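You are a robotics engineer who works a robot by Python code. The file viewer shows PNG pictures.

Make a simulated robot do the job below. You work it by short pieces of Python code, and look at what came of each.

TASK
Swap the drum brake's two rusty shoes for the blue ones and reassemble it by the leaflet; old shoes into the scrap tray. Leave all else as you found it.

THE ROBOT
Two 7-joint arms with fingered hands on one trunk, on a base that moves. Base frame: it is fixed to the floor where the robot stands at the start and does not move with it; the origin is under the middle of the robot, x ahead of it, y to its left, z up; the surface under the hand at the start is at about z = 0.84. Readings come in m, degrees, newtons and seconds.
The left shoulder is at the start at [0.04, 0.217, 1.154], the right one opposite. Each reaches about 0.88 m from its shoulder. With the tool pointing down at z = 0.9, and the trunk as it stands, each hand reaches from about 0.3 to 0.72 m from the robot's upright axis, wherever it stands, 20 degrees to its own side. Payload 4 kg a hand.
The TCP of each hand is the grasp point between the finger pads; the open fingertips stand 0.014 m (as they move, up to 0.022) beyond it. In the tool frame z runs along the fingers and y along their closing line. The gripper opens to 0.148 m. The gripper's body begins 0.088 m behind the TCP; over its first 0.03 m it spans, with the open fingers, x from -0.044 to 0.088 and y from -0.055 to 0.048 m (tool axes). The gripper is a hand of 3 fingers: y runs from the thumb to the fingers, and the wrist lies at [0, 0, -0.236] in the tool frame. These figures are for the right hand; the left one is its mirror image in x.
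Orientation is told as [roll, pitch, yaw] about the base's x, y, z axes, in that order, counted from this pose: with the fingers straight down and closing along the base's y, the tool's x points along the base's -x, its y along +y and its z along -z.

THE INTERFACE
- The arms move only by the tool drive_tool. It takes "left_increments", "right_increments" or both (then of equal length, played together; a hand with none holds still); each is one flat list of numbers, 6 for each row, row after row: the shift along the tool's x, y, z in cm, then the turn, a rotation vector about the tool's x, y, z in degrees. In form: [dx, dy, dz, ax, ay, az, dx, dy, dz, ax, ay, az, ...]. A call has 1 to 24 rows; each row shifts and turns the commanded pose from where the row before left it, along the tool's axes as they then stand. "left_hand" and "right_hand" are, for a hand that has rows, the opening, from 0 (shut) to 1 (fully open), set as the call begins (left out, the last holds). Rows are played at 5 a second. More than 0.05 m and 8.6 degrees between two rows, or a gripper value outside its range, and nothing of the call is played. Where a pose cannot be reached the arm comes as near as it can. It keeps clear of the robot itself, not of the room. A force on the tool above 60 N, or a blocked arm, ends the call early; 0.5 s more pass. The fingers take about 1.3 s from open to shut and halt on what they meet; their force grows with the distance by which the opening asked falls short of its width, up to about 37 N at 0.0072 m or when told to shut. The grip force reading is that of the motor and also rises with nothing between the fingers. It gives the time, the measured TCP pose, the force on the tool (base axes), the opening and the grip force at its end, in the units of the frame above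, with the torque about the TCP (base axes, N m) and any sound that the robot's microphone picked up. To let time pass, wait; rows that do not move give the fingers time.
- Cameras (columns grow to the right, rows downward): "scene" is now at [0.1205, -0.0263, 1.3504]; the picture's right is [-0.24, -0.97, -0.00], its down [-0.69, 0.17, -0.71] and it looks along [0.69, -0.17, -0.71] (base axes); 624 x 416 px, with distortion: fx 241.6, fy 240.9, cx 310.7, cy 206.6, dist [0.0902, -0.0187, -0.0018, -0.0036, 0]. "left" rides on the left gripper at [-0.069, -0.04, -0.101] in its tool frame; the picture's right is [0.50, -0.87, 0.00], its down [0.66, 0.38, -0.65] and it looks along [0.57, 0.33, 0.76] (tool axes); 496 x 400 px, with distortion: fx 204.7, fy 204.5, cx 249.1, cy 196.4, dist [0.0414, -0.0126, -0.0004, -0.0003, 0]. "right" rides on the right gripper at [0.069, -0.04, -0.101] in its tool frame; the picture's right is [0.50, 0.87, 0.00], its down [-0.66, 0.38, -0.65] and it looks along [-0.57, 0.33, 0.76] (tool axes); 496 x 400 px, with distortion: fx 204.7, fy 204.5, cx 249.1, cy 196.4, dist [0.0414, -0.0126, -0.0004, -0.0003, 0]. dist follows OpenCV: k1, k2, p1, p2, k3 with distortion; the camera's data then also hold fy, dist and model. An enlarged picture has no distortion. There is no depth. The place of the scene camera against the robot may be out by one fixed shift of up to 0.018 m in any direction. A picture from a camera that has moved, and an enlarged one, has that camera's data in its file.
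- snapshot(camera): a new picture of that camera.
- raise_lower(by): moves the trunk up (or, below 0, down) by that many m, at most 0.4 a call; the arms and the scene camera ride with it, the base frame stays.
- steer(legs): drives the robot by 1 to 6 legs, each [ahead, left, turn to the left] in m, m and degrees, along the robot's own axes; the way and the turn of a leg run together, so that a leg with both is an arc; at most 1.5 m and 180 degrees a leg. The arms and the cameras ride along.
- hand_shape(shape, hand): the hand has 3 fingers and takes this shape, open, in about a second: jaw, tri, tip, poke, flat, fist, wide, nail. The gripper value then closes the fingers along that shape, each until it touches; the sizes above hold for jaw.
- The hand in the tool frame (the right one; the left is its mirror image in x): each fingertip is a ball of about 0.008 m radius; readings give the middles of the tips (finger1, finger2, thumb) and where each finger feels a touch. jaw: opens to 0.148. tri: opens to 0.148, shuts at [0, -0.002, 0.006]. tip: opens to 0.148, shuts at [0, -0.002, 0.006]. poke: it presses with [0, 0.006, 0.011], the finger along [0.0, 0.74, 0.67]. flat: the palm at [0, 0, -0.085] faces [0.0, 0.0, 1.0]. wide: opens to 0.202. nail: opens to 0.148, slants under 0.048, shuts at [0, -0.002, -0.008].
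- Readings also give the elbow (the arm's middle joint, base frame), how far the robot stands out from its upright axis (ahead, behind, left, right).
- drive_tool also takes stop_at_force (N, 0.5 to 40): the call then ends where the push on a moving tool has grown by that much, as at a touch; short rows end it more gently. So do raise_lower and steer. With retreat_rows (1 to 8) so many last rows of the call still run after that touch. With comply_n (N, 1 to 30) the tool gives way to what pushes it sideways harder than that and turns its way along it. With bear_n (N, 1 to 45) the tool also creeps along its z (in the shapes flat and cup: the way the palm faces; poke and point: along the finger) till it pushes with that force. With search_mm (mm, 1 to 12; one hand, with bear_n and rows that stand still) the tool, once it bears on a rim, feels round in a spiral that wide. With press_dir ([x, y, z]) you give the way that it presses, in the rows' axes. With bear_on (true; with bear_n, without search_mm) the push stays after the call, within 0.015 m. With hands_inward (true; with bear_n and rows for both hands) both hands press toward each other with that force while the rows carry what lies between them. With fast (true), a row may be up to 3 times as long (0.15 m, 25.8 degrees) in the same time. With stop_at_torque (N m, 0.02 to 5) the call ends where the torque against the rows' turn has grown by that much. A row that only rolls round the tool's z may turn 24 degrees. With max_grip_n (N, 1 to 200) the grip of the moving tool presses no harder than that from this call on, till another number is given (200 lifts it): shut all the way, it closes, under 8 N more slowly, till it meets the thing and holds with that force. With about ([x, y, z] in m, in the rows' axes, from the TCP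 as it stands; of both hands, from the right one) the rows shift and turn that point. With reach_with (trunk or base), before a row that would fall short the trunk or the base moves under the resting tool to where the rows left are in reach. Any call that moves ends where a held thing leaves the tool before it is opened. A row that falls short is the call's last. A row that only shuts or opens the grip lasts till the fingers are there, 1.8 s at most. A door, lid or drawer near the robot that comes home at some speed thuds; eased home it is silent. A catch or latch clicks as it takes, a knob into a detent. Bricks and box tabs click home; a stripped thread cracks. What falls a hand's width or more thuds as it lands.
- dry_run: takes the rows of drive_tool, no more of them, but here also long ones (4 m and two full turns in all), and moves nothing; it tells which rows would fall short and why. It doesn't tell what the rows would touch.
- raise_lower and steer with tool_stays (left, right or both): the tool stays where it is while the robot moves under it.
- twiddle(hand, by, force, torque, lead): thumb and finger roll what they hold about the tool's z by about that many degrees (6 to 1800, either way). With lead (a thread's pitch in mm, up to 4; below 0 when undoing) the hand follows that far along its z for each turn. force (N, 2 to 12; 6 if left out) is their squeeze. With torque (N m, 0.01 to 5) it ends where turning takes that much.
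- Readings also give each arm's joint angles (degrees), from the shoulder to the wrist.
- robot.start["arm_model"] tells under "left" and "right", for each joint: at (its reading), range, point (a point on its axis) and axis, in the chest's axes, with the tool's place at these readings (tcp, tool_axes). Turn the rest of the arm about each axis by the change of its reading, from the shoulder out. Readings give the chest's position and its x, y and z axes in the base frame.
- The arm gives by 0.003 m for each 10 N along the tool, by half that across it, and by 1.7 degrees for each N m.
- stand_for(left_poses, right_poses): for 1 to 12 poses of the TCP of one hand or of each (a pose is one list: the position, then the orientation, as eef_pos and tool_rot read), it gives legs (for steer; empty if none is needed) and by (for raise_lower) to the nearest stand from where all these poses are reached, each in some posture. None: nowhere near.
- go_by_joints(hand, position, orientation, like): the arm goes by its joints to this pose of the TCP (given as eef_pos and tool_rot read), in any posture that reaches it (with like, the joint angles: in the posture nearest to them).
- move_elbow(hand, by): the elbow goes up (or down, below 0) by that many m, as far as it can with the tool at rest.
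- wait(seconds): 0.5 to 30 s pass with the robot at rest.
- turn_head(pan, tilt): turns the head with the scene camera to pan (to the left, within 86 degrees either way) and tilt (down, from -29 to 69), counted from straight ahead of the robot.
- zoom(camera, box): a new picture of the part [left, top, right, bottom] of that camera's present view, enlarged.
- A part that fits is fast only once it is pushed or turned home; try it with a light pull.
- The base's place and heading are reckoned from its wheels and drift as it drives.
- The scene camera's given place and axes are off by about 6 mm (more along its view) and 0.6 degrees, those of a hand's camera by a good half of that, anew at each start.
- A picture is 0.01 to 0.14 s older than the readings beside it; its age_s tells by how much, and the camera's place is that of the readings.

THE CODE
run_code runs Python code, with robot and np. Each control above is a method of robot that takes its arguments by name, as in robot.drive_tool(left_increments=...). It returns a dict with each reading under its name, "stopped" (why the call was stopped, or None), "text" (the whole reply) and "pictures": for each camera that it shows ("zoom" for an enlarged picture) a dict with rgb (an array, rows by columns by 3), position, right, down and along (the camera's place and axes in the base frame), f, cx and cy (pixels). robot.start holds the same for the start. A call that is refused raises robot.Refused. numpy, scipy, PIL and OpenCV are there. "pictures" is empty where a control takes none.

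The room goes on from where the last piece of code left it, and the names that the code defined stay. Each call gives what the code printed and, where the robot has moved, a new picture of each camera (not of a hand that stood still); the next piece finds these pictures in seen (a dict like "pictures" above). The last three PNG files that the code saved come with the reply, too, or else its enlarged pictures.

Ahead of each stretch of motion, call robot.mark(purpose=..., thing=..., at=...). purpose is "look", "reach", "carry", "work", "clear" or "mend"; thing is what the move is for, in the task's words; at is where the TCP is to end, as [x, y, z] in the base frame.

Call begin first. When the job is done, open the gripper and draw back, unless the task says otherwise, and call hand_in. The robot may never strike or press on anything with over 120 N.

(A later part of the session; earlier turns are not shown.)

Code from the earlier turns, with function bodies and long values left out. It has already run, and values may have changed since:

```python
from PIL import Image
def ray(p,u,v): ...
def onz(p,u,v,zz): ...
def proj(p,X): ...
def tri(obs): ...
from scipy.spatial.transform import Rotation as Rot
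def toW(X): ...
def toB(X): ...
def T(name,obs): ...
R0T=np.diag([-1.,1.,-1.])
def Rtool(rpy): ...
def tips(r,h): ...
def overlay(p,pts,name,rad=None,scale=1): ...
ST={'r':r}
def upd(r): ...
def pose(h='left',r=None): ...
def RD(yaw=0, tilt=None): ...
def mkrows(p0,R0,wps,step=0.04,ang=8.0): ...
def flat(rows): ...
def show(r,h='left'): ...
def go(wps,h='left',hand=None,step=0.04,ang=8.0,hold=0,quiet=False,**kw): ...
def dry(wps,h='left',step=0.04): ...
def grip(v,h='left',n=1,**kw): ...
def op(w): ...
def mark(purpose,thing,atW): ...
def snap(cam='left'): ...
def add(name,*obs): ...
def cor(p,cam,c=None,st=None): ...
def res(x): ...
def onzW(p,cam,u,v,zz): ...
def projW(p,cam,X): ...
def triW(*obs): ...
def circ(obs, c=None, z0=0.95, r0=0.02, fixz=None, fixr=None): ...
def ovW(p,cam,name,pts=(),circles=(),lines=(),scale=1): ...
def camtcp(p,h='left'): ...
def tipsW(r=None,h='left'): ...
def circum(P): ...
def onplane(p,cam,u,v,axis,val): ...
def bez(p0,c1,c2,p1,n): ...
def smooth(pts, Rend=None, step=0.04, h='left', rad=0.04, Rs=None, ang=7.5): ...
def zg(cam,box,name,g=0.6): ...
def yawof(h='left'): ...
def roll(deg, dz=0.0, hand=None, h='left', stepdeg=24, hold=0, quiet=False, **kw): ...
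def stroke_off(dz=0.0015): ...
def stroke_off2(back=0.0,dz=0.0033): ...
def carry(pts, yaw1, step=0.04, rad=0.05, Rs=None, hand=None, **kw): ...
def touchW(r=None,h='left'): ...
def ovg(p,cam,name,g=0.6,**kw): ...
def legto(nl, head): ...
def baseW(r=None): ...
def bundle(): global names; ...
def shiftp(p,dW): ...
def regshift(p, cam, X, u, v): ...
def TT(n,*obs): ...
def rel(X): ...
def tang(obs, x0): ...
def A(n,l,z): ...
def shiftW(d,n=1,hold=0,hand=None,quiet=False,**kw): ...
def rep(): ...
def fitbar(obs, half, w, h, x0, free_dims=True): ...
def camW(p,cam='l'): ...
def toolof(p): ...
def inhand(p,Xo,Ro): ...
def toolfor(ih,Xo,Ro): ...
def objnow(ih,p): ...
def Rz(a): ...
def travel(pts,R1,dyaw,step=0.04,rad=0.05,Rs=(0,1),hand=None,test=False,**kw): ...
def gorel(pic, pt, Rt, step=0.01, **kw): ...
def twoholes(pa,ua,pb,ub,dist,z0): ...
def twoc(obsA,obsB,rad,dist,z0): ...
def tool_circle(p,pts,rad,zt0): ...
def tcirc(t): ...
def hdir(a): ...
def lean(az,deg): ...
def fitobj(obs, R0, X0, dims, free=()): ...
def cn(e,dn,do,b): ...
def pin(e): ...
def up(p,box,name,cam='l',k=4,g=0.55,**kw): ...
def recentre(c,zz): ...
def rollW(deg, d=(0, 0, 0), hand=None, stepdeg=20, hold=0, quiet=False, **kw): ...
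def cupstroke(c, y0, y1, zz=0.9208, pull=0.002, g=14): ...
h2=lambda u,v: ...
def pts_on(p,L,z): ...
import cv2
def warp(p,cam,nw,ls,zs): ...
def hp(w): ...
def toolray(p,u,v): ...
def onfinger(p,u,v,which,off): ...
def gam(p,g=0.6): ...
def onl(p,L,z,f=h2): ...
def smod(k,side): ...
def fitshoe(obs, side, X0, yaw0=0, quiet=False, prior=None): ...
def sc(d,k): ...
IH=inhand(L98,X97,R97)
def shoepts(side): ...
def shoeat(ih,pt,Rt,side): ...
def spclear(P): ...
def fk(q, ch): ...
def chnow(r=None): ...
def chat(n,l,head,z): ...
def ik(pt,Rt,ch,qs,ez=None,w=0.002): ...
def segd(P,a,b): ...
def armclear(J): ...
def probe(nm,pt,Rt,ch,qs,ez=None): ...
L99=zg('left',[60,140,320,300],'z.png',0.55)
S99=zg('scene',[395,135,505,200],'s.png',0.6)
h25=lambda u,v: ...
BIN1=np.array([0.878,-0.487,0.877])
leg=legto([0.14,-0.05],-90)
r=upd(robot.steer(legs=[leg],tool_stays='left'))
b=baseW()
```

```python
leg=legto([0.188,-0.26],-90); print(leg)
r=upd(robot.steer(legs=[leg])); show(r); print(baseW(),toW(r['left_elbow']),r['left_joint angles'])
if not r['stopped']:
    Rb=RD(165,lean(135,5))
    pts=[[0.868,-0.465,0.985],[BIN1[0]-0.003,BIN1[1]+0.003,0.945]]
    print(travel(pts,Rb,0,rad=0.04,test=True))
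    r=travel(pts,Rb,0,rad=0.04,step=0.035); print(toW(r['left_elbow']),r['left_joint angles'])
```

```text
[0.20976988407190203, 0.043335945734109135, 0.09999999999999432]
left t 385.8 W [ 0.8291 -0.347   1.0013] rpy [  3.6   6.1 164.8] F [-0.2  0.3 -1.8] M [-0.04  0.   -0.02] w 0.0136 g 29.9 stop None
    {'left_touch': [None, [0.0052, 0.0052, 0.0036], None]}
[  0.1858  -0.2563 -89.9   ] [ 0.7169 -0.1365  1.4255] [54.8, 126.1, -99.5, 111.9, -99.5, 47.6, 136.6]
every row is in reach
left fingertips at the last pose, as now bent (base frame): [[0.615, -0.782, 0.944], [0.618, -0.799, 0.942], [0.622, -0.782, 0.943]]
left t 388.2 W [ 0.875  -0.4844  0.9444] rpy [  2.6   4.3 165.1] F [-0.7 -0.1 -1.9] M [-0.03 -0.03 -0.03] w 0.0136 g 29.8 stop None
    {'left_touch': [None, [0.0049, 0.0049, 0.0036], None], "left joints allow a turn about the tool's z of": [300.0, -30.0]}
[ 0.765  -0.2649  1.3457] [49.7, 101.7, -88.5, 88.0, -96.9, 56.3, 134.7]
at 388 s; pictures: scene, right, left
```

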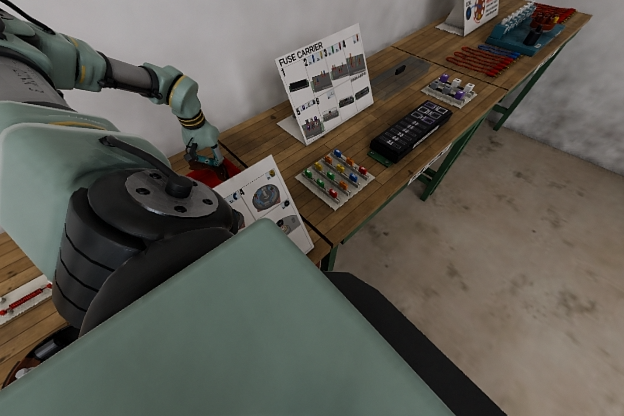

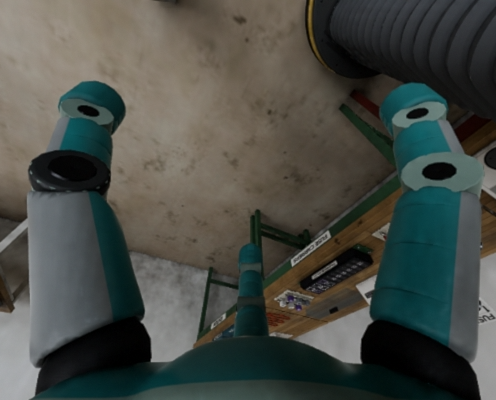

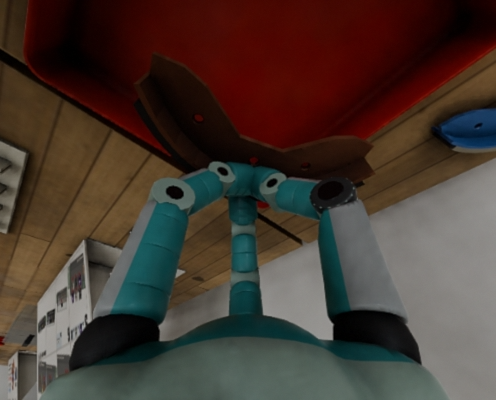

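```python
Lq=seen['left']
print('rim far',onl(Lq,[(368,137),(496,45)],0.887,lambda u,v:(u,v)).round(3).tolist(),'right',onl(Lq,[(30,66),(140,123),(262,209)],0.887,lambda u,v:(u,v)).round(3).tolist())
P=shoeat(IH,*toolof(Lq),'R'); print(P.min(0).round(3),P.max(0).round(3))
Xo,Ro=objnow(IH,Lq); print(np.degrees(Rot.from_matrix(Ro).as_euler('zyx')).round(1))
```

```text
rim far [[0.943, -0.411, 0.887], [0.937, -0.331, 0.887]] right [[0.74, -0.544, 0.887], [0.805, -0.531, 0.887], [0.947, -0.533, 0.887]]
[ 0.793 -0.502  0.909] [ 0.926 -0.412  0.945]
[25.9 -1.4  0.4]
at 388 s; pictures: none, as the robot has not moved
```

```python
p,R=pose()
r=go([(p+[-0.007,0,-0.02],None,0.02),(p+[-0.007,0,-0.054],None,0.018)],quiet=True)
r=shiftW([0,0,-0.018],n=9,stop_at_force=2.5); rep()
```

```text
left t 392.1 W [ 0.869  -0.4847  0.8733] rpy [  2.4   4.2 165.1] F [ 1.4 -0.2 -1.3] M [ 0.02 -0.02 -0.01] w 0.0136 g 29.9 stop stopped in row 9 (left hand): the force on the tool changed by as much as was asked; the commanded pose now lies on the row's line, as far along as the tool got
    {'left_touch': [None, [0.0052, 0.0058, 0.0037], None], "left joints allow a turn about the tool's z of": [310.0, -30.0], 'stopped in row 9 (left hand)': "the force on the tool changed by as much as was asked; the commanded pose now lies on the row's line, as far along as the tool got"}
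tips [[0.2764, -0.4757, 0.8723], [0.2855, -0.4895, 0.8711], [0.2821, -0.4717, 0.8716]] touch [[0.2839, -0.4856, 0.8702]]
at 392 s; pictures: scene, left
```

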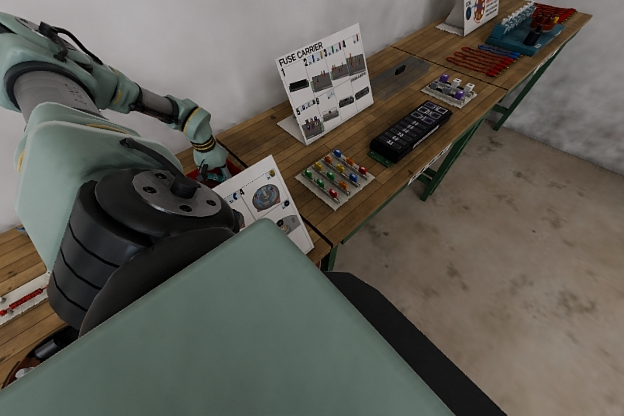

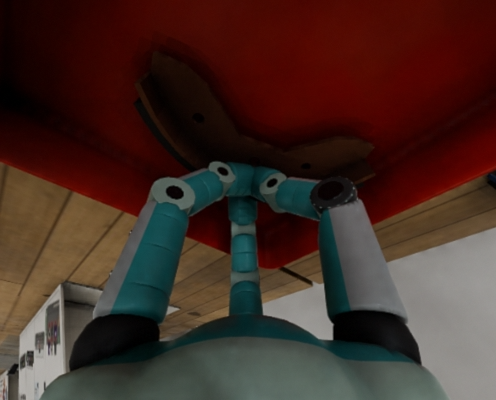

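```python
p,R=pose()
mark('clear','right rusty shoe',p+[0,0,0.05])
r=shiftW([0,0,0.001],n=1,hand=op(0.024),hold=2); rep()
B2=np.array([1.057,-0.298,0.870]); RB2=RD(207,lean(177,7))
mark('reach','right blue shoe',B2)
p,R=pose()
pts=[[p[0],p[1],0.93],[0.96,-0.39,0.965],[B2[0]-0.004,B2[1],0.965]]
print(travel(pts,RB2,42,rad=0.04,Rs=(0.3,1),test=True))
r=travel(pts,RB2,42,rad=0.04,Rs=(0.3,1),step=0.035); print(toW(r['left_elbow']),r['left_joint angles'],chnow()[0],armclear(fk(r['left_joint angles'],chnow())[2]))
```

```text
left t 393.2 W [ 0.8685 -0.4839  0.8752] rpy [  2.4   4.1 165. ] F [0.3 0.9 0.5] M [ 0.01 -0.01  0.02] w 0.0206 g 0.0 stop None
    {'left_mean force': [0.21, 0.23, -0.34], 'left_touch': [[-0.0062, 0.0066, 0.0011], None, None], 'right_mean force': [-0.16, -0.05, 0.01], "left joints allow a turn about the tool's z of": [310.0, -30.0]}
tips [[0.2703, -0.475, 0.8744], [0.2895, -0.4919, 0.873], [0.2835, -0.4686, 0.8725]] touch [[0.2721, -0.4825, 0.8739]]
every row is in reach
left fingertips at the last pose, as now bent (base frame): [[0.845, -0.685, 0.962], [0.867, -0.695, 0.962], [0.853, -0.675, 0.961]]
left t 395.9 W [ 1.0525 -0.3015  0.9662] rpy [   3.8    6.  -152.9] F [ 0.2 -0.  -0.8] M [ 0.02 -0.01 -0.01] w 0.0236 g 0.1 stop None
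    {"left joints allow a turn about the tool's z of": [280.0, -60.0]}
[ 0.7662 -0.2682  1.3113] [61.6, 97.4, -127.4, 35.5, -45.9, 63.8, 109.5] [ 0.1865 -0.2581  1.3141] 0.206
at 396 s; pictures: scene, left
```

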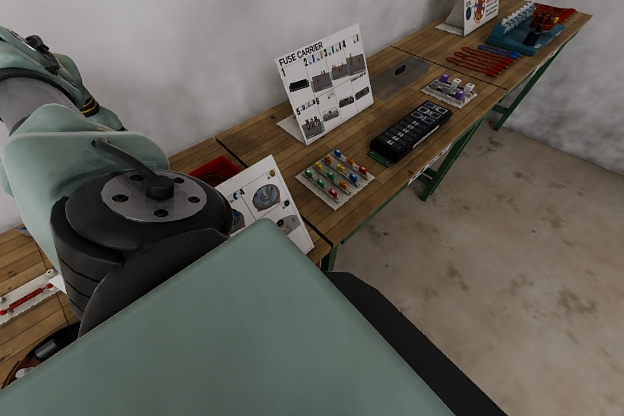

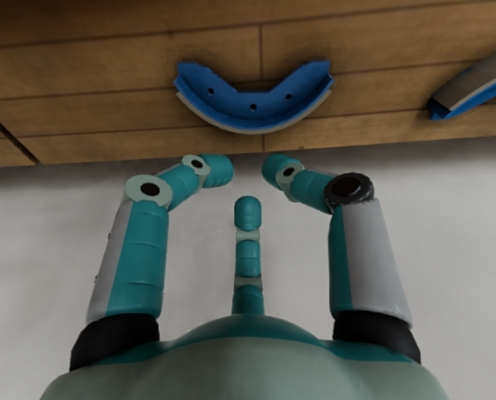

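```python
L100=zg('left',[165,45,345,150],'z0.png',0.55)
r=upd(robot.raise_lower(by=-0.06)); show(r); print(toW(r['left_elbow']),r['left_joint angles'],chnow()[0],armclear(fk(r['left_joint angles'],chnow())[2]))
L101=zg('left',[130,60,370,200],'z.png',0.55)
for nm,p in (('z0',L100),('z',L101)): Image.fromarray(gam(p,0.5)).resize((1240,985),Image.LANCZOS).save(nm+'.png')
```

```text
left t 397.3 W [ 1.0528 -0.3004  0.9056] rpy [   3.8    6.  -152.9] F [ 0.8 -1.6  0. ] M [ 0.   -0.01 -0.02] w 0.0236 g 0.2 stop None
[ 0.765  -0.267   1.2505] [62.8, 97.8, -127.2, 35.6, -47.7, 64.0, 110.0] [ 0.1865 -0.2577  1.2529] 0.145
at 397 s; pictures: scene, right, left, z0.png, z.png
```

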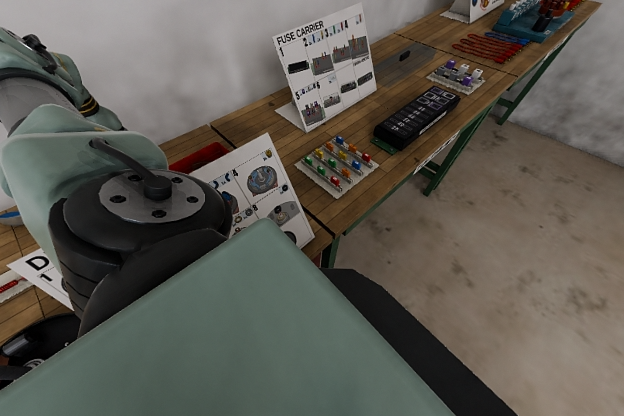

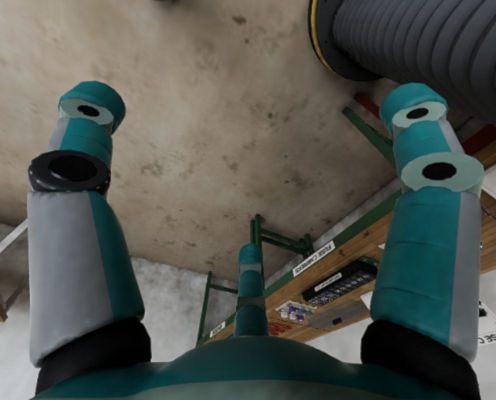

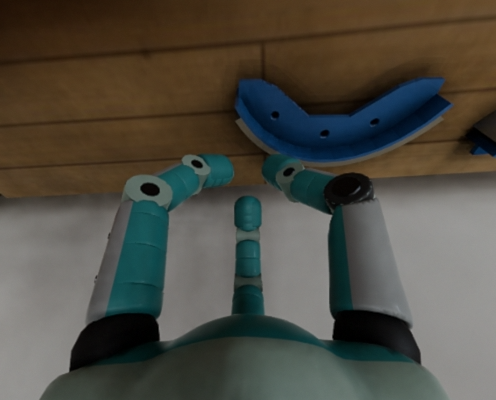

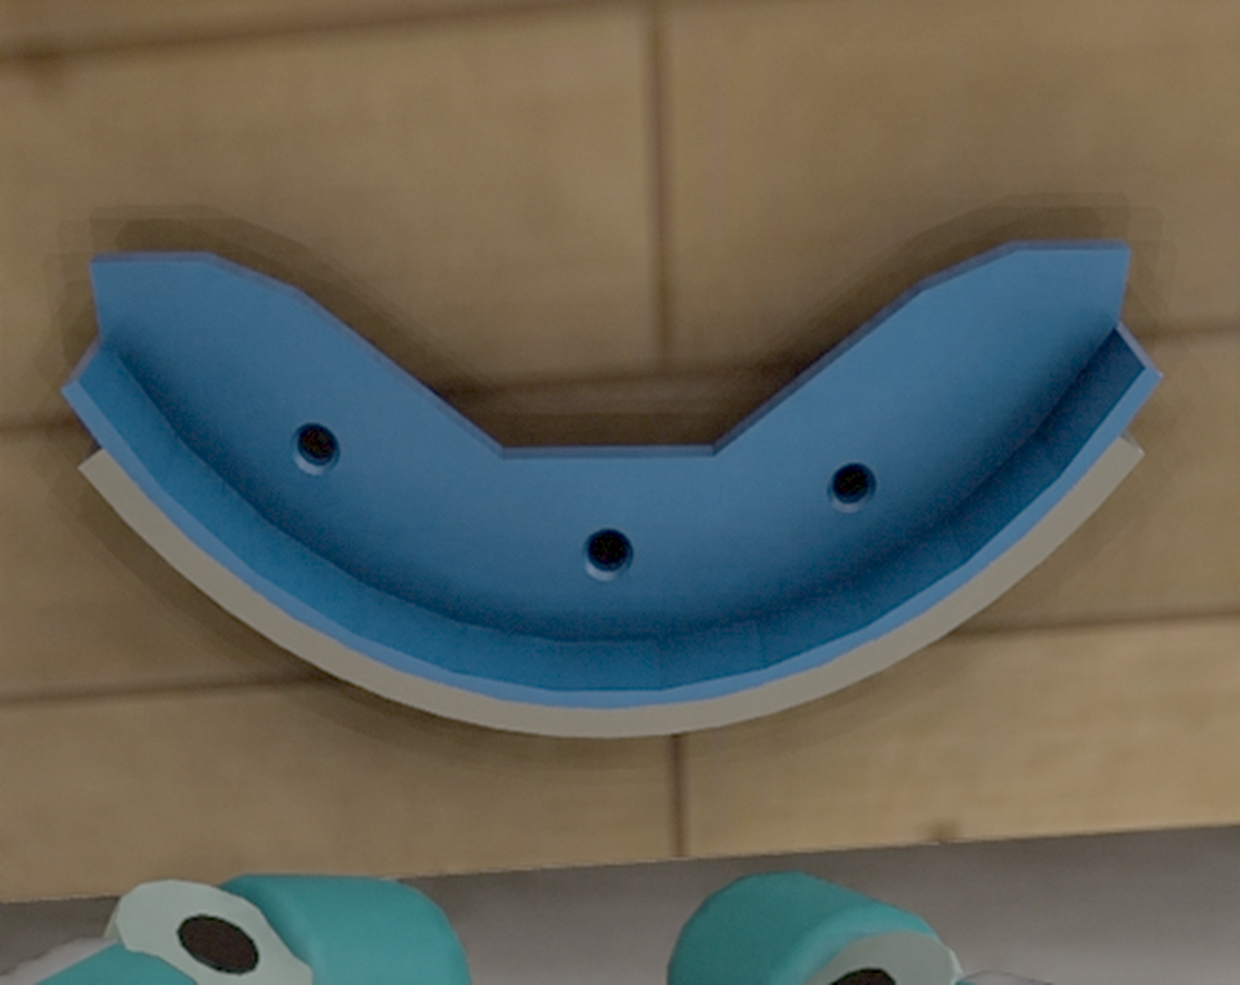

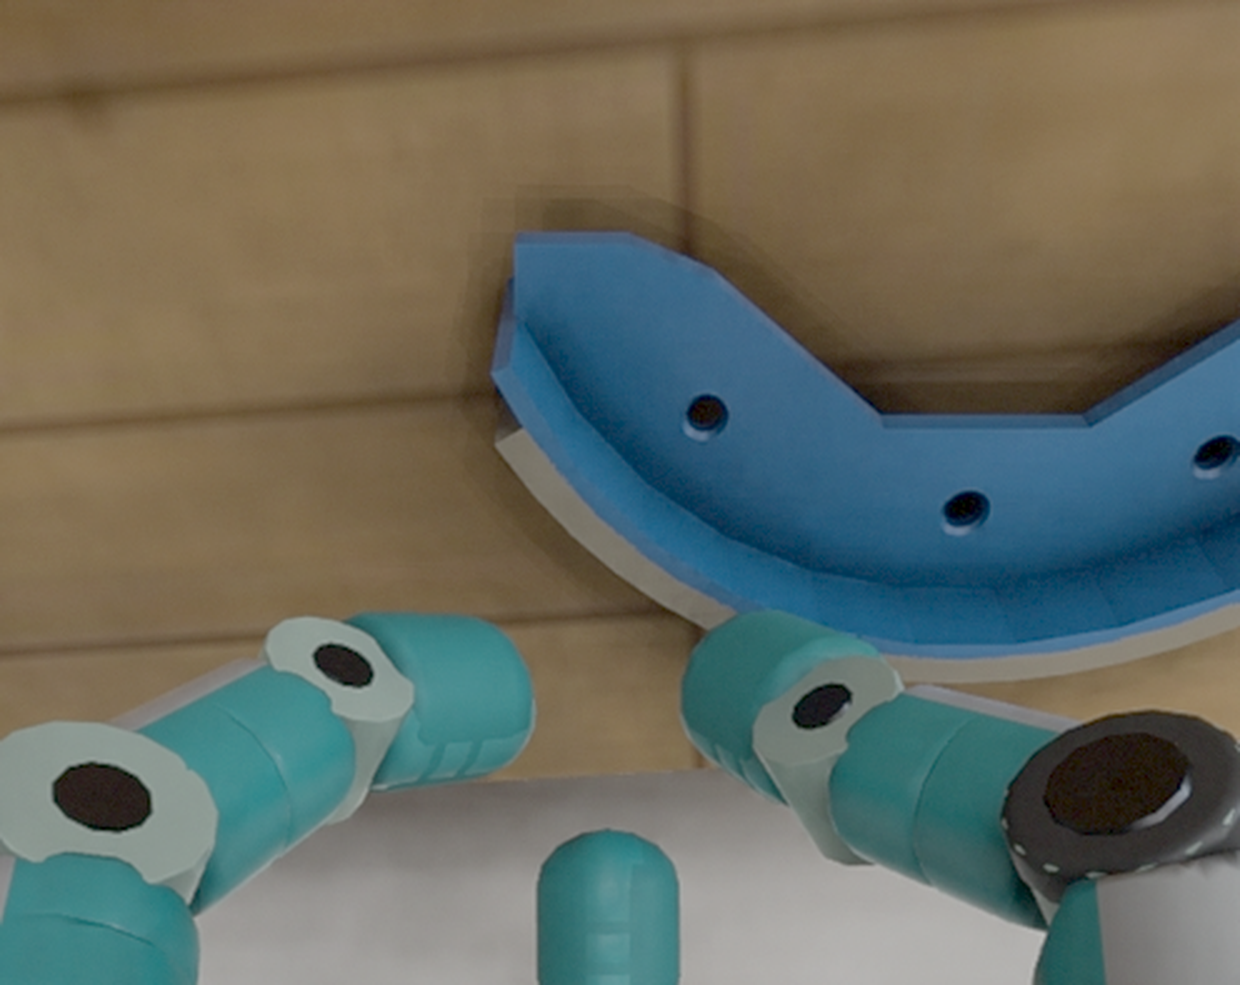

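```python
d100=sc(dict(spring=(316,449),mid=(608,554),strut=(852,488),c1=(503,459),c2=(715,457),k1=(297,295),k2=(921,290),r1=(77,383),o1=(62,391),r2=(1147,367),o2=(1162,375),j2=(1117,324),e1=(91,262),e2=(1129,248)),2.5)
X100,R100=fitshoe([(L100,'l',d100)],'R',[0.99,-0.296,0.855],yaw0=87); print(X100)
L102=zg('left',[225,55,470,185],'z.png',0.55); Image.fromarray(gam(L102,0.5)).resize((1240,985),Image.LANCZOS).save('z.png')
```

```text
origin [ 0.4028 -0.2871  0.8532] rot [-0.6  0.4  0.5] mid hole [ 0.4608 -0.2896  0.8529] res [-0.3, -1.2, 0.1, 0.0, -0.7, -1.8, 0.3, -1.1, -0.5, -1.5, 0.8, 3.1, -0.3, 1.6, -0.9, -1.3, 0.4, -0.2, 1.2, -1.0, -0.1, -0.0, 0.1, 0.7, -0.7, 1.3, 0.6, 1.1]
[ 0.9916 -0.2933  0.8532]
at 398 s; pictures: z.png
```

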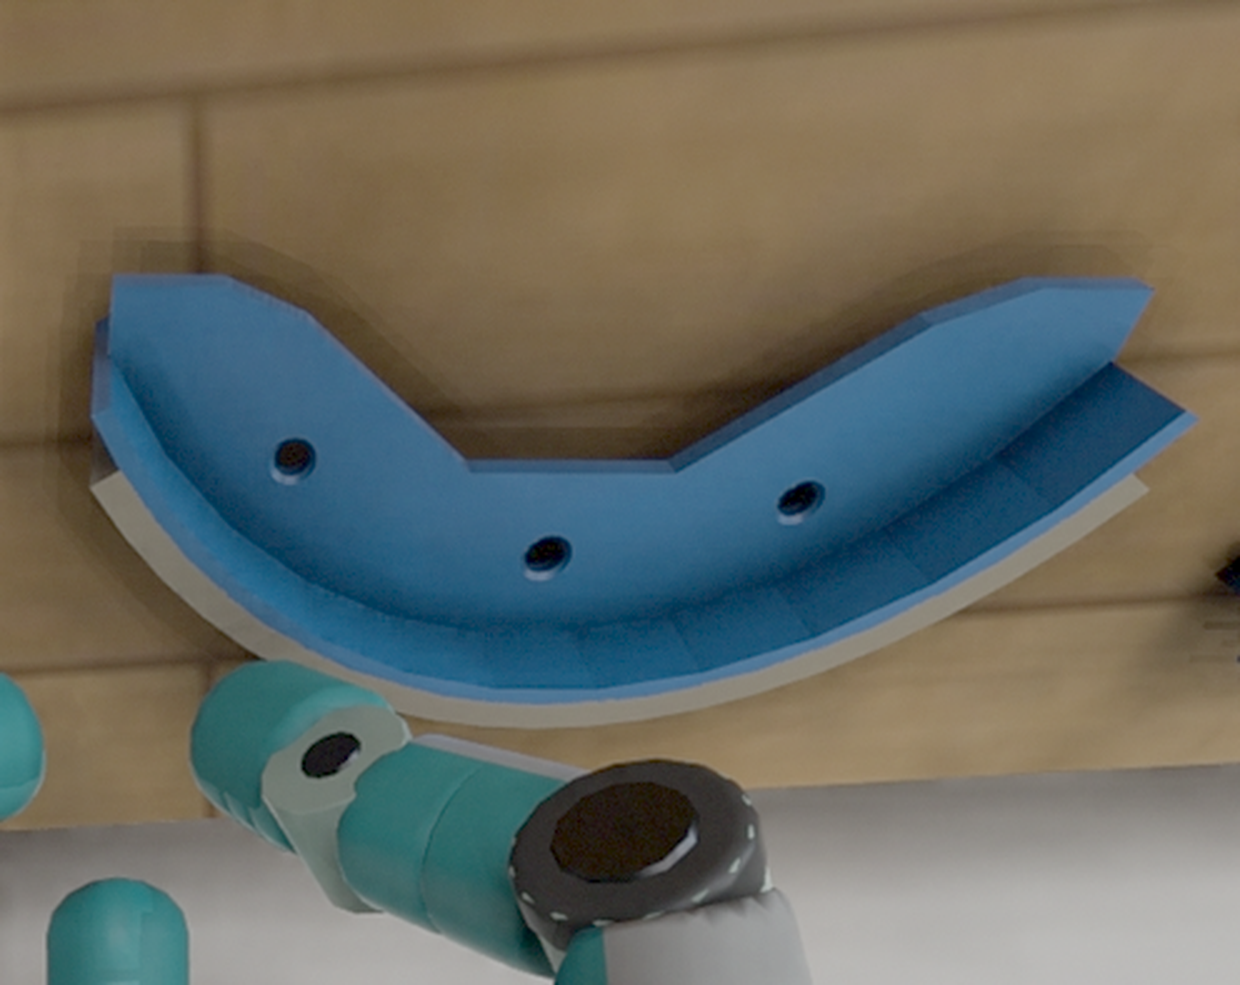

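```python
d102=sc(dict(spring=(293,462),mid=(547,558),strut=(801,502),c1=(469,473),c2=(674,473),k2=(931,324),r1=(108,410),o1=(92,416),r2=(1185,410),o2=(1198,417),j2=(1113,362),e1=(114,283),e2=(1154,289)),2.5)
X102,R102=fitshoe([(L102,'l',d102)],'R',[0.99,-0.25,0.855],yaw0=87); print(X102,X102-X100)
d101=sc(dict(spring=(706,418),mid=(966,513),strut=(1216,457),c1=(884,428),c2=(1088,427)),2.5)
print({k:np.round(projW(L101,'l',X102+R102@smod(k,'R'))[0]-v,1) for k,v in d101.items()})
G=X102+R102@np.array([0,-0.0685,0]); print('grip',G)
for nm,uv in (('inner',(545,689)),('steel',(545,702)),('lining',(545,727))):
    P=onzW(L102,'l',*h25(*uv),X102[2]+0.015); print(nm,np.linalg.norm((P-X102)[:2]))
print(dry([(np.array([G[0],G[1],0.866]),RD(207,lean(177,7)))]))
probe('g',[G[0],G[1],0.866],RD(207,lean(177,7)),chnow(),np.array(ST['r']['left_joint angles']))
```

```text
origin [ 0.3982 -0.2254  0.8552] rot [-0.6  0.4 -0.4] mid hole [ 0.4561 -0.2289  0.8548] res [-0.3, -1.1, -0.5, 0.2, -1.2, -1.0, 1.6, -0.8, 1.1, -0.8, -0.3, 1.7, -0.3, -1.2, 0.2, 0.4, 2.1, -0.5, -0.2, 0.6, -0.9, -0.5, -0.9, 1.9, -0.5, 0.7]
[ 0.987  -0.2316  0.8552] [-0.0046  0.0617  0.002 ]
{'spring': array([29.8, -4.4]), 'mid': array([27.8, -2.3]), 'strut': array([29.3, -3.6]), 'c1': array([31.3, -3.6]), 'c2': array([31.6, -3.1])}
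grip [ 1.0554 -0.2357  0.8547]
inner 0.07071488553903757
steel 0.07314394144780313
lining 0.07799188806727908
every row is in reach
left fingertips at the last pose, as now bent (base frame): [[0.865, -0.639, 0.86], [0.898, -0.636, 0.862], [0.879, -0.608, 0.859]]
g err 0.0 q [   0.   84. -126.   22.   22.   70.   83.] elbow [ 0.765 -0.277  1.189] leaf 0.109
at 398 s; pictures: scene
```

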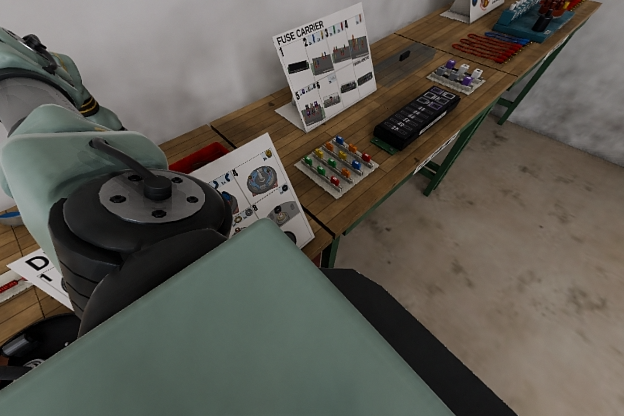

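```python
L103=zg('left',[225,55,470,185],'z.png',0.55)
g0=cv2.GaussianBlur(L102['rgb'][...,2].astype(np.float32),(0,0),1); g1=cv2.GaussianBlur(L103['rgb'][...,2].astype(np.float32),(0,0),1)
sh=cv2.phaseCorrelate(g0[80:260],g1[80:260])[0]; print('shift px',sh,np.abs(g0-g1)[80:260].mean())
if np.hypot(*sh)<1.0:
    G=X102+R102@np.array([0,-0.0678,0]); RB2=RD(207,lean(177,8))
    mark('reach','right blue shoe',[G[0],G[1],0.869])
    r=travel([[G[0],G[1]-0.01,0.903],[G[0],G[1],0.893]],RB2,0,rad=0.01,step=0.025,hand=op(0.037),hold=1); rep()
    print(toW(r['left_elbow']),r['left_joint angles'],armclear(fk(r['left_joint angles'],chnow())[2]))
    L104=zg('left',[110,60,390,220],'z.png',0.55); Image.fromarray(gam(L104,0.5)).resize((1240,985),Image.LANCZOS).save('z.png')
```

```text
shift px (-0.01289416872114657, 0.010529181779929786) 0.4817549
left t 399.1 W [ 1.0532 -0.236   0.8921] rpy [   3.8    6.9 -152.5] F [-0.6 -0.1  0.2] M [ 0.01  0.04 -0.03] w 0.0377 g 0.1 stop None
    {"left joints allow a turn about the tool's z of": [280.0, -60.0]}
tips [[0.4511, -0.2527, 0.8841], [0.4917, -0.2307, 0.8898], [0.4535, -0.206, 0.8841]] touch []
[ 0.7579 -0.2265  1.2329] [89.1, 103.5, -146.8, 32.5, -54.8, 64.7, 105.4] 0.136
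at 399 s; pictures: scene, left, z.png
```

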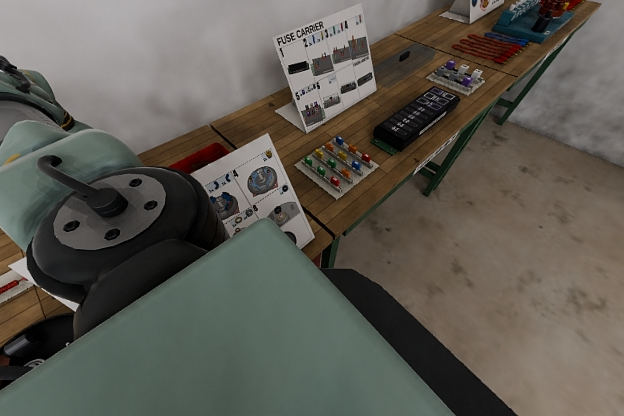

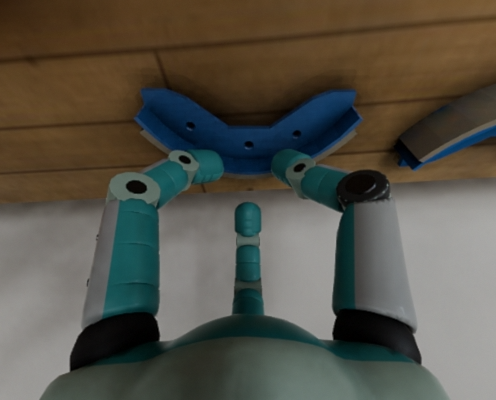

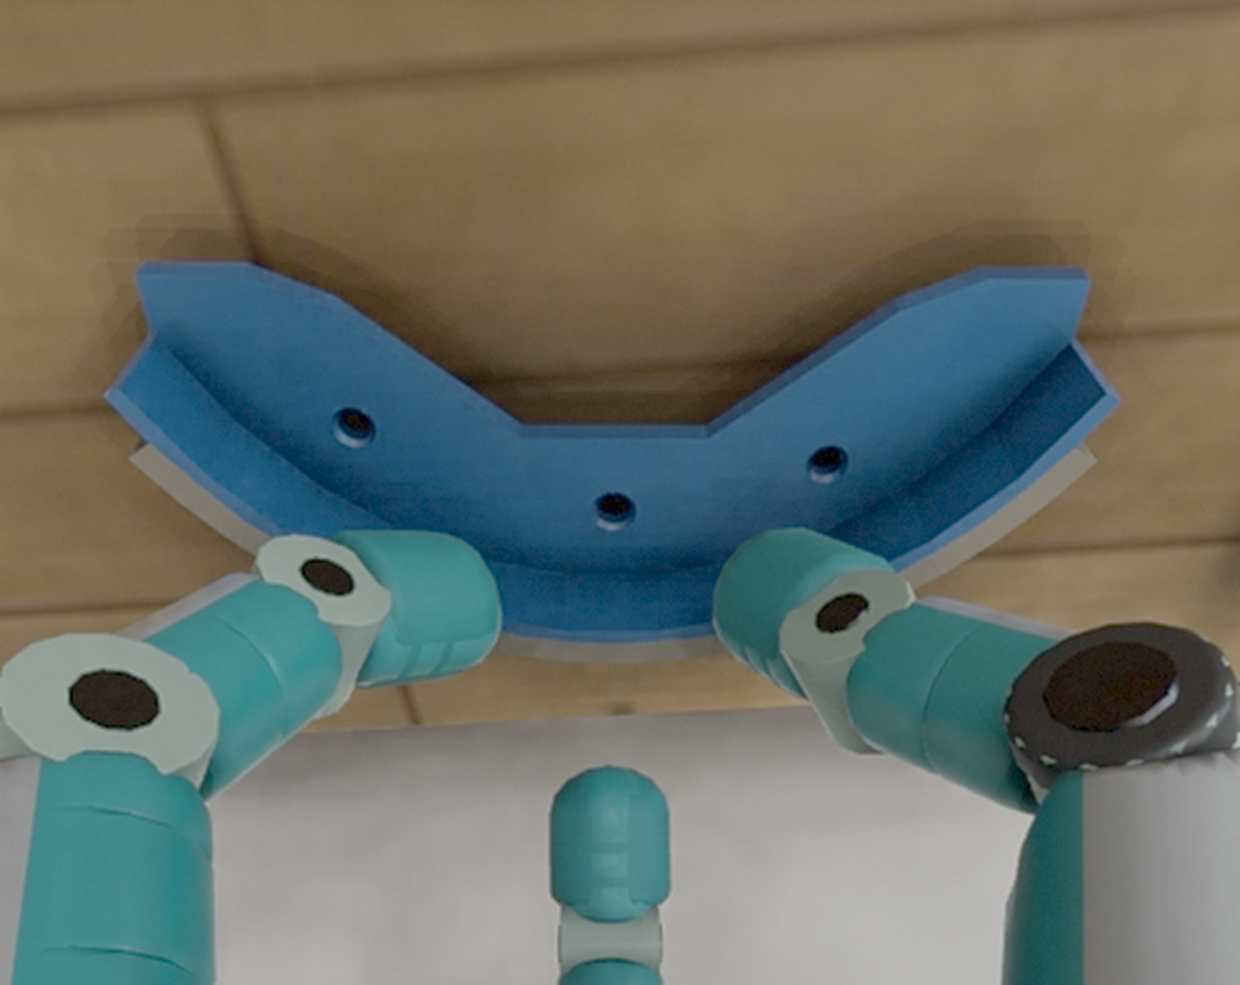

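```python
d104=sc(dict(spring=(355,427),mid=(615,511),strut=(827,464),c1=(523,437),c2=(706,438),k1=(335,303),k2=(898,307),r1=(119,389),o1=(105,396),r2=(1106,394),o2=(1119,401),j2=(1073,343),e1=(138,272),e2=(1089,280)),2.5)
X104,R104=fitshoe([(L104,'l',d104)],'R',[0.99,-0.23,0.855],yaw0=87); print(X104)
def inshoe(p,X,R):
    pt,Rt=toolof(p); T_=(np.array(ST['r']['left_fingertips'])@Rt.T+pt-X)@R
    print('tool in shoe',np.round(R.T@(pt-X),4),'tool z in shoe',np.round(R.T@Rt[:,2],3),'tips',T_.round(4).tolist(),'r',np.linalg.norm(T_[:,:2],axis=1).round(4)); return R.T@(pt-X)
ts=inshoe(L104,X104,R104)
```

```text
origin [ 0.3998 -0.2252  0.8536] rot [-0.2  0.1 -0.5] mid hole [ 0.4577 -0.2287  0.8535] res [-0.1, -1.1, -0.2, -0.2, -0.4, -1.2, -0.1, -0.8, 0.7, -0.8, -0.7, 2.5, -0.1, 2.6, -0.6, -1.2, 1.0, -0.6, 1.4, -0.9, 0.0, -0.3, -0.8, -0.2, -0.6, 1.0, 0.4, 0.8]
[ 0.9886 -0.2314  0.8536]
tool in shoe [-0.0015 -0.0663  0.0384] tool z in shoe [ 0.009 -0.14  -0.99 ] tips [[-0.0251, -0.0544, 0.0302], [-0.0008, -0.0936, 0.0362], [0.0216, -0.054, 0.0305]] r [0.0599 0.0936 0.0582]
at 399 s; pictures: none, as the robot has not moved
```

```python
d=R104@np.array([0.0015,-0.0007,0]); d[2]=0
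r=shiftW(d+[0,0,-0.014],n=2,quiet=True)
r=shiftW([0,0,-0.0125],n=5,stop_at_force=7); rep()
r=grip(0.0,n=1,max_grip_n=30); rep()
L105=zg('left',[100,40,400,240],'z.png',0.55); Image.fromarray(gam(L105,0.5)).resize((1240,985),Image.LANCZOS).save('z.png')
```

```text
left t 401.6 W [ 1.0557 -0.2339  0.8714] rpy [   3.7    6.8 -152.5] F [-0.8  0.4  3.3] M [0.07 0.09 0.01] w 0.0364 g 0.1 stop stopped in row 5 (left hand): the force on the tool changed by as much as was asked; the commanded pose now lies on the row's line, as far along as the tool got
    {'left_touch': [[-0.0246, 0.008, 0.015], None, [-0.0045, -0.0283, 0.0148]], "left joints allow a turn about the tool's z of": [270.0, -60.0], 'stopped in row 5 (left hand)': "the force on the tool changed by as much as was asked; the commanded pose now lies on the row's line, as far along as the tool got"}
tips [[0.4539, -0.2492, 0.8638], [0.4942, -0.2287, 0.8691], [0.456, -0.204, 0.8635]] touch [[0.4509, -0.2462, 0.8541], [0.4521, -0.2047, 0.8544]]
left t 402.4 W [ 1.0537 -0.2349  0.8731] rpy [   3.7    7.  -152.3] F [-0.4 -0.4  4.1] M [0.05 0.07 0.  ] w 0.0213 g 0.1 stop None
    {'left_mean force': [0.03, 0.94, 3.22], 'left_touch': [[-0.0212, 0.0071, 0.0151], [0.01, 0.0059, 0.0045], [-0.0054, -0.018, 0.0148]], 'right_mean force': [-0.14, -0.29, 0.25], "left joints allow a turn about the tool's z of": [270.0, -60.0]}
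tips [[0.4538, -0.2488, 0.8649], [0.4836, -0.2287, 0.8696], [0.4576, -0.2127, 0.8665]] touch [[0.4516, -0.2448, 0.856], [0.477, -0.2293, 0.8702], [0.454, -0.2152, 0.8566]]
at 402 s; pictures: scene, left, z.png
```

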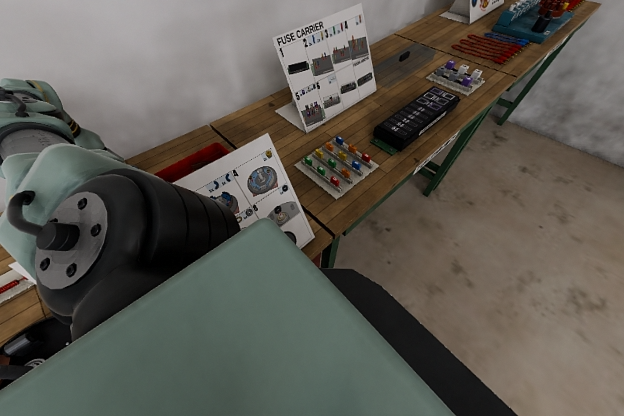

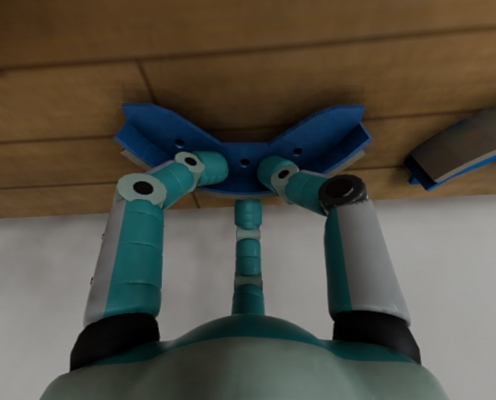

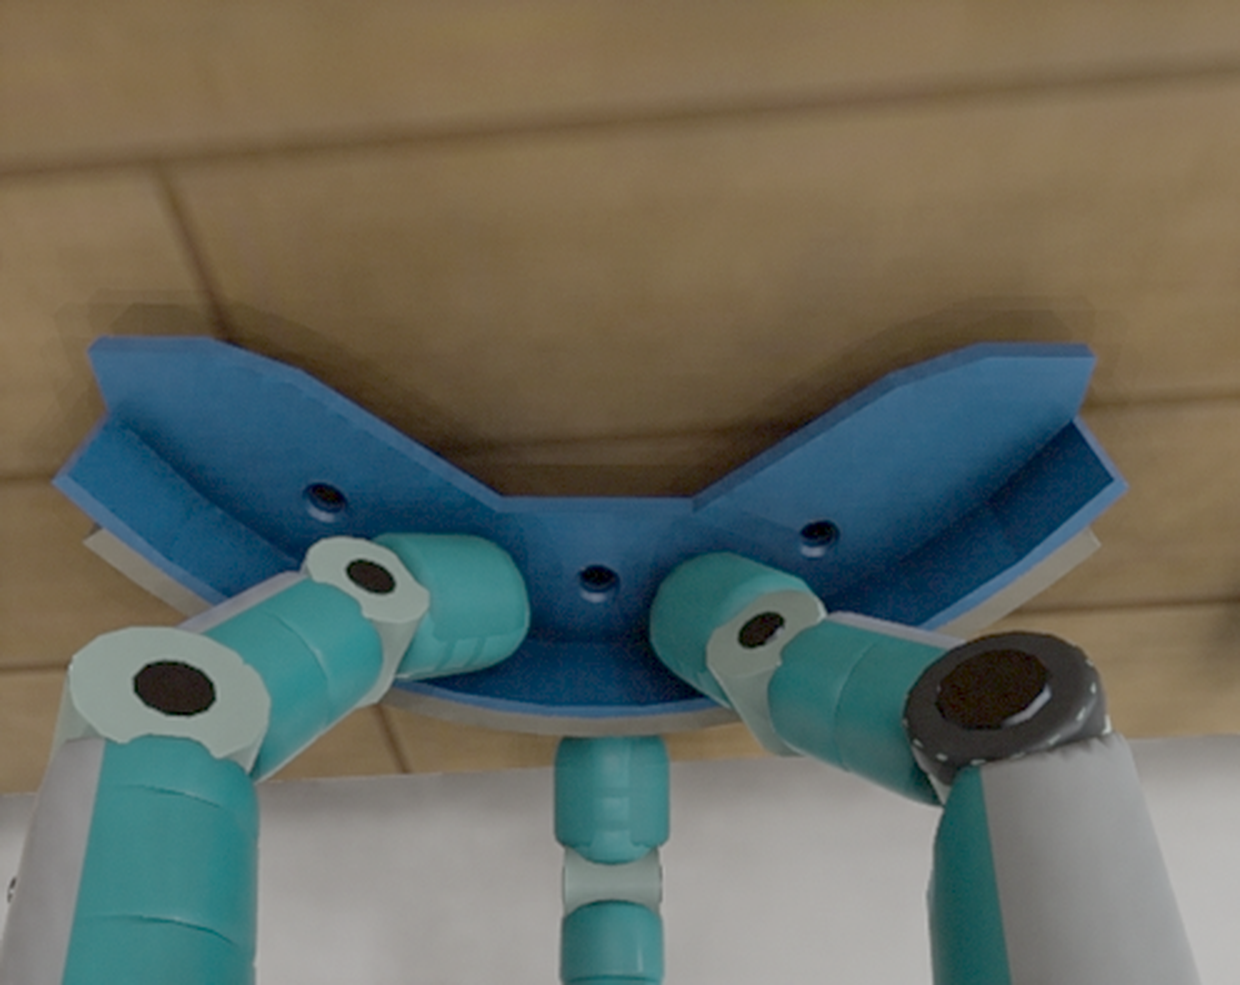

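```python
r=shiftW([0,0,0.0015],n=1,hold=3,hand=0.0,max_grip_n=6); rep()
```

```text
left t 403.8 W [ 1.0553 -0.2351  0.872 ] rpy [   3.9    6.9 -152.5] F [ 0.1 -0.5 -0.9] M [0.05 0.02 0.01] w 0.0166 g 4.5 stop None
    {'left_mean force': [-0.16, -0.13, -1.22], 'left_touch': [[-0.0074, 0.0092, 0.0026], [0.0063, 0.0043, 0.0046], [0.0051, -0.0076, 0.005]], 'right_mean force': [-0.11, 0.23, 0.19], "left joints allow a turn about the tool's z of": [280.0, -60.0]}
tips [[0.4575, -0.2374, 0.8694], [0.4827, -0.2316, 0.8687], [0.4619, -0.2191, 0.8675]] touch [[0.4646, -0.2404, 0.8692], [0.4747, -0.2298, 0.8685], [0.4683, -0.2198, 0.8671]]
at 404 s; pictures: scene, left
```

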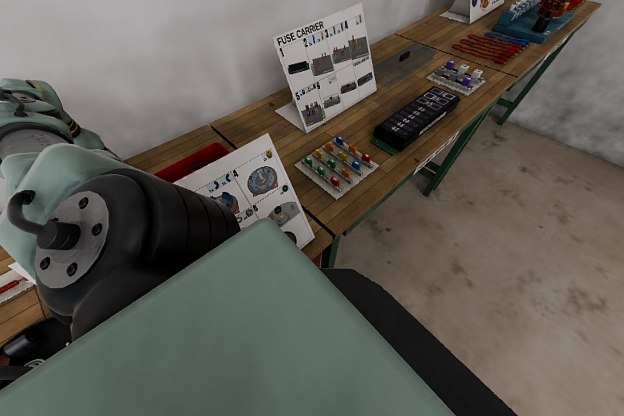

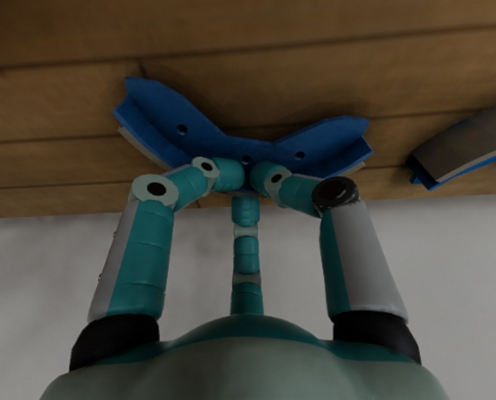

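```python
r=shiftW([0,0,-0.0055],n=3,stop_at_force=9,max_grip_n=4); rep()
r=grip(0.0,n=2,max_grip_n=30); rep()
if r['left_gripper_force']>20:
    mark('carry','right blue shoe',A(0,-0.069,0.92))
    r=go([(pose()[0]+[-0.002,0,0.008],None,0.004),(pose()[0]+[-0.012,0,0.03],None,0.012)],hold=1); rep()
L106=zg('left',[100,40,400,240],'z.png',0.55); Image.fromarray(gam(L106,0.5)).resize((1240,985),Image.LANCZOS).save('z.png')
```

```text
left t 404.9 W [ 1.0551 -0.2364  0.87  ] rpy [   3.9    7.  -152.5] F [0.1 1.6 5.3] M [ 0.04 -0.01 -0.01] w 0.0157 g 3.7 stop None
    {'left_touch': [[-0.007, 0.0085, 0.0028], [0.0072, 0.0053, 0.0049], [-0.0011, -0.0102, 0.0107]], "left joints allow a turn about the tool's z of": [270.0, -70.0]}
tips [[0.4589, -0.2387, 0.8668], [0.4819, -0.2326, 0.8662], [0.462, -0.2212, 0.865]] touch [[0.4644, -0.2409, 0.8669], [0.4758, -0.2316, 0.8664], [0.4622, -0.2216, 0.8586]]
left t 405.9 W [ 1.0556 -0.2364  0.8689] rpy [   4.     6.8 -152.4] F [ 0.2 -1.1  1.9] M [-0.04  0.04  0.05] w 0.0129 g 30.7 stop None
    {'left_mean force': [0.31, 0.32, 2.91], 'left_touch': [[-0.0222, 0.0163, -0.0037], [0.0024, 0.0081, 0.0038], None], 'right_mean force': [-0.23, -0.04, 0.0], "left joints allow a turn about the tool's z of": [270.0, -70.0]}
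tips [[0.4604, -0.2338, 0.869], [0.4786, -0.2371, 0.866], [0.4647, -0.225, 0.8658]] touch [[0.4541, -0.2548, 0.8711], [0.4731, -0.2363, 0.866]]
left t 408.2 W [ 1.0429 -0.2347  0.8974] rpy [   3.9    6.9 -152.6] F [-0.6  0.2 -1.5] M [ 0.01 -0.03 -0.01] w 0.0123 g 30.0 stop None
    {'left_touch': [[-0.0229, 0.0123, -0.0021], [0.0033, 0.0057, 0.0039], None], "left joints allow a turn about the tool's z of": [280.0, -60.0]}
tips [[0.4474, -0.2309, 0.8972], [0.4641, -0.2348, 0.8953], [0.4506, -0.2224, 0.8942]] touch [[0.4392, -0.2499, 0.8976], [0.4601, -0.2321, 0.8943]]
at 408 s; pictures: scene, left, z.png
```

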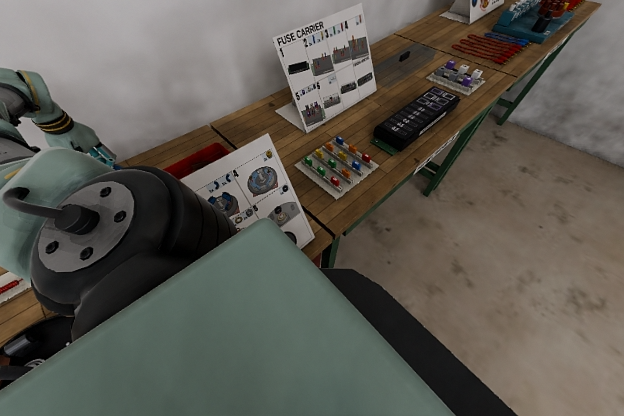

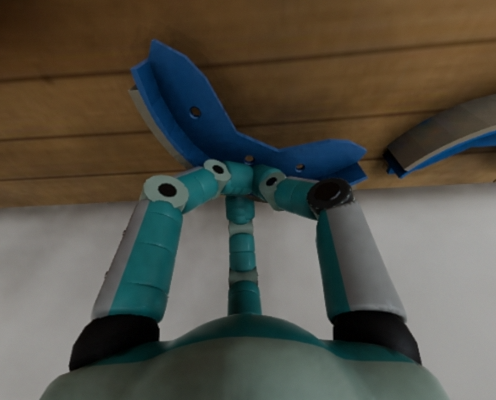

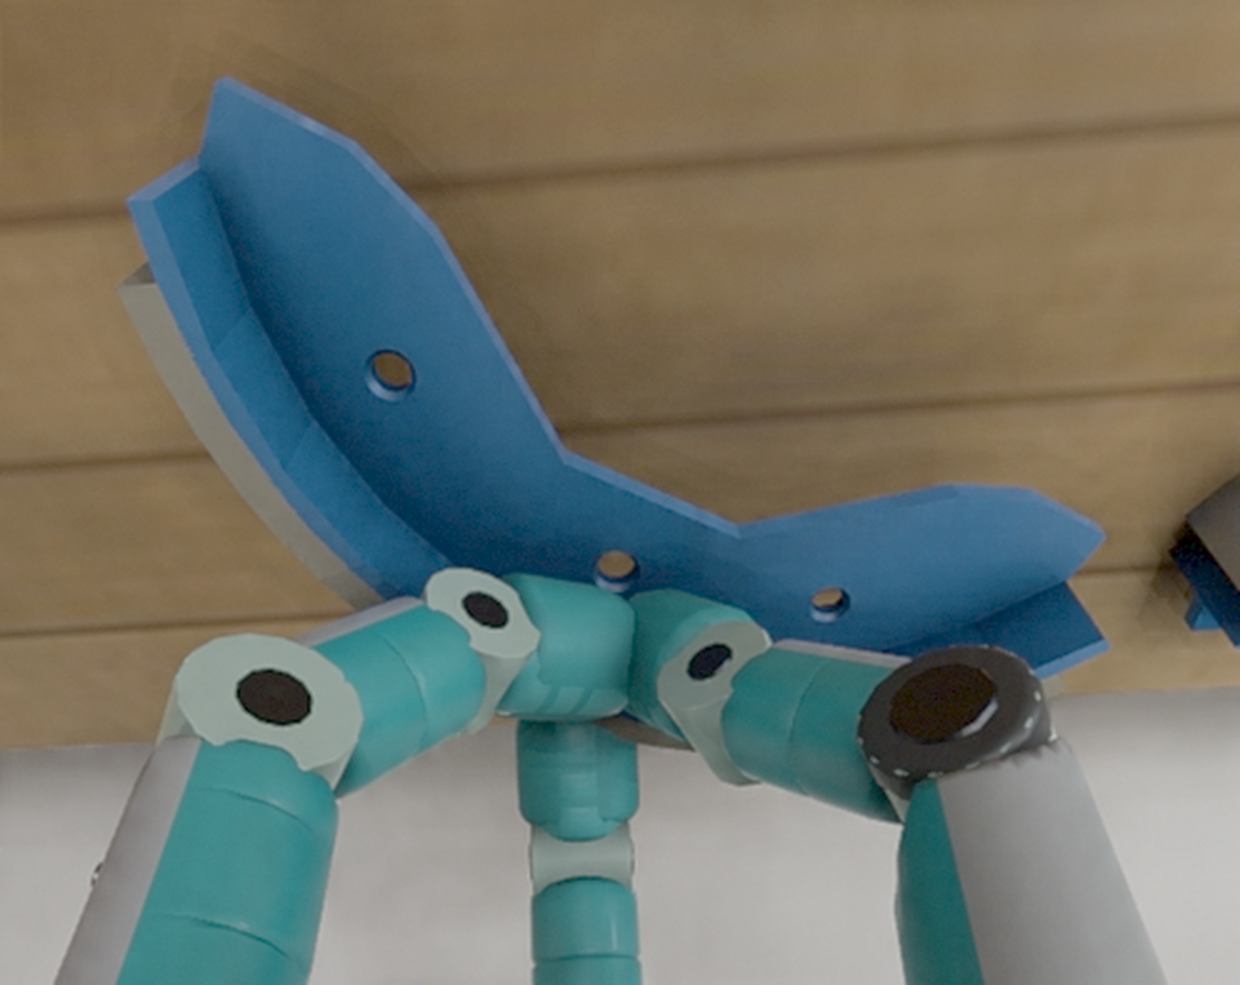

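```python
d106=sc(dict(spring=(390,375),mid=(617,571),strut=(829,604),c1=(561,461),c2=(739,538),r1=(151,204),o1=(127,201),j1=(207,171),o2=(1110,648),j2=(1066,583),e1=(216,83)),2.5)
X106,R106=fitshoe([(L106,'l',d106)],'R',[0.985,-0.2,0.883],yaw0=60); print(X106); inshoe(L106,X106,R106)
IH=inhand(L106,X106,R106)
pt,Rt=toolfor(IH,A(0,0,0.905),np.eye(3)); print('tool when seated',rel(pt),np.degrees(Rot.from_matrix(Rt@R0T).as_euler('xyz')).round(1),'wrist dir',(-Rt[:,2]).round(3))
r=ST['r']; print(toW(r['left_elbow']),r['left_joint angles'],armclear(fk(r['left_joint angles'],chnow())[2]),chnow()[0])
```

```text
origin [ 0.3902 -0.1991  0.8773] rot [ 0.1 -4.6  1.8] mid hole [ 0.4412 -0.2265  0.8813] res [0.5, -0.7, -0.7, 0.3, -0.2, -0.6, 1.6, 0.2, 0.2, -0.3, -0.4, -1.8, 1.2, 0.8, -2.4, -0.9, -0.3, 0.7, 0.3, -0.0, 0.3, 2.3]
[ 0.979  -0.2053  0.8773]
tool in shoe [ 0.0047 -0.0707  0.0141] tool z in shoe [ 0.023 -0.056 -0.998] tips [[-0.0006, -0.066, 0.0144], [0.0037, -0.0823, 0.0113], [0.0083, -0.0645, 0.0112]] r [0.066  0.0824 0.0651]
tool when seated [ 0.0047 -0.0707  0.9191] [  1.9   2.9 145.5] wrist dir [-0.023  0.056  0.998]
[ 0.744  -0.1768  1.2044] [105.5, 114.7, -121.6, 42.3, -105.6, 77.7, 114.4] 0.118 [ 0.1867 -0.2578  1.2563]
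at 408 s; pictures: none, as the robot has not moved
```

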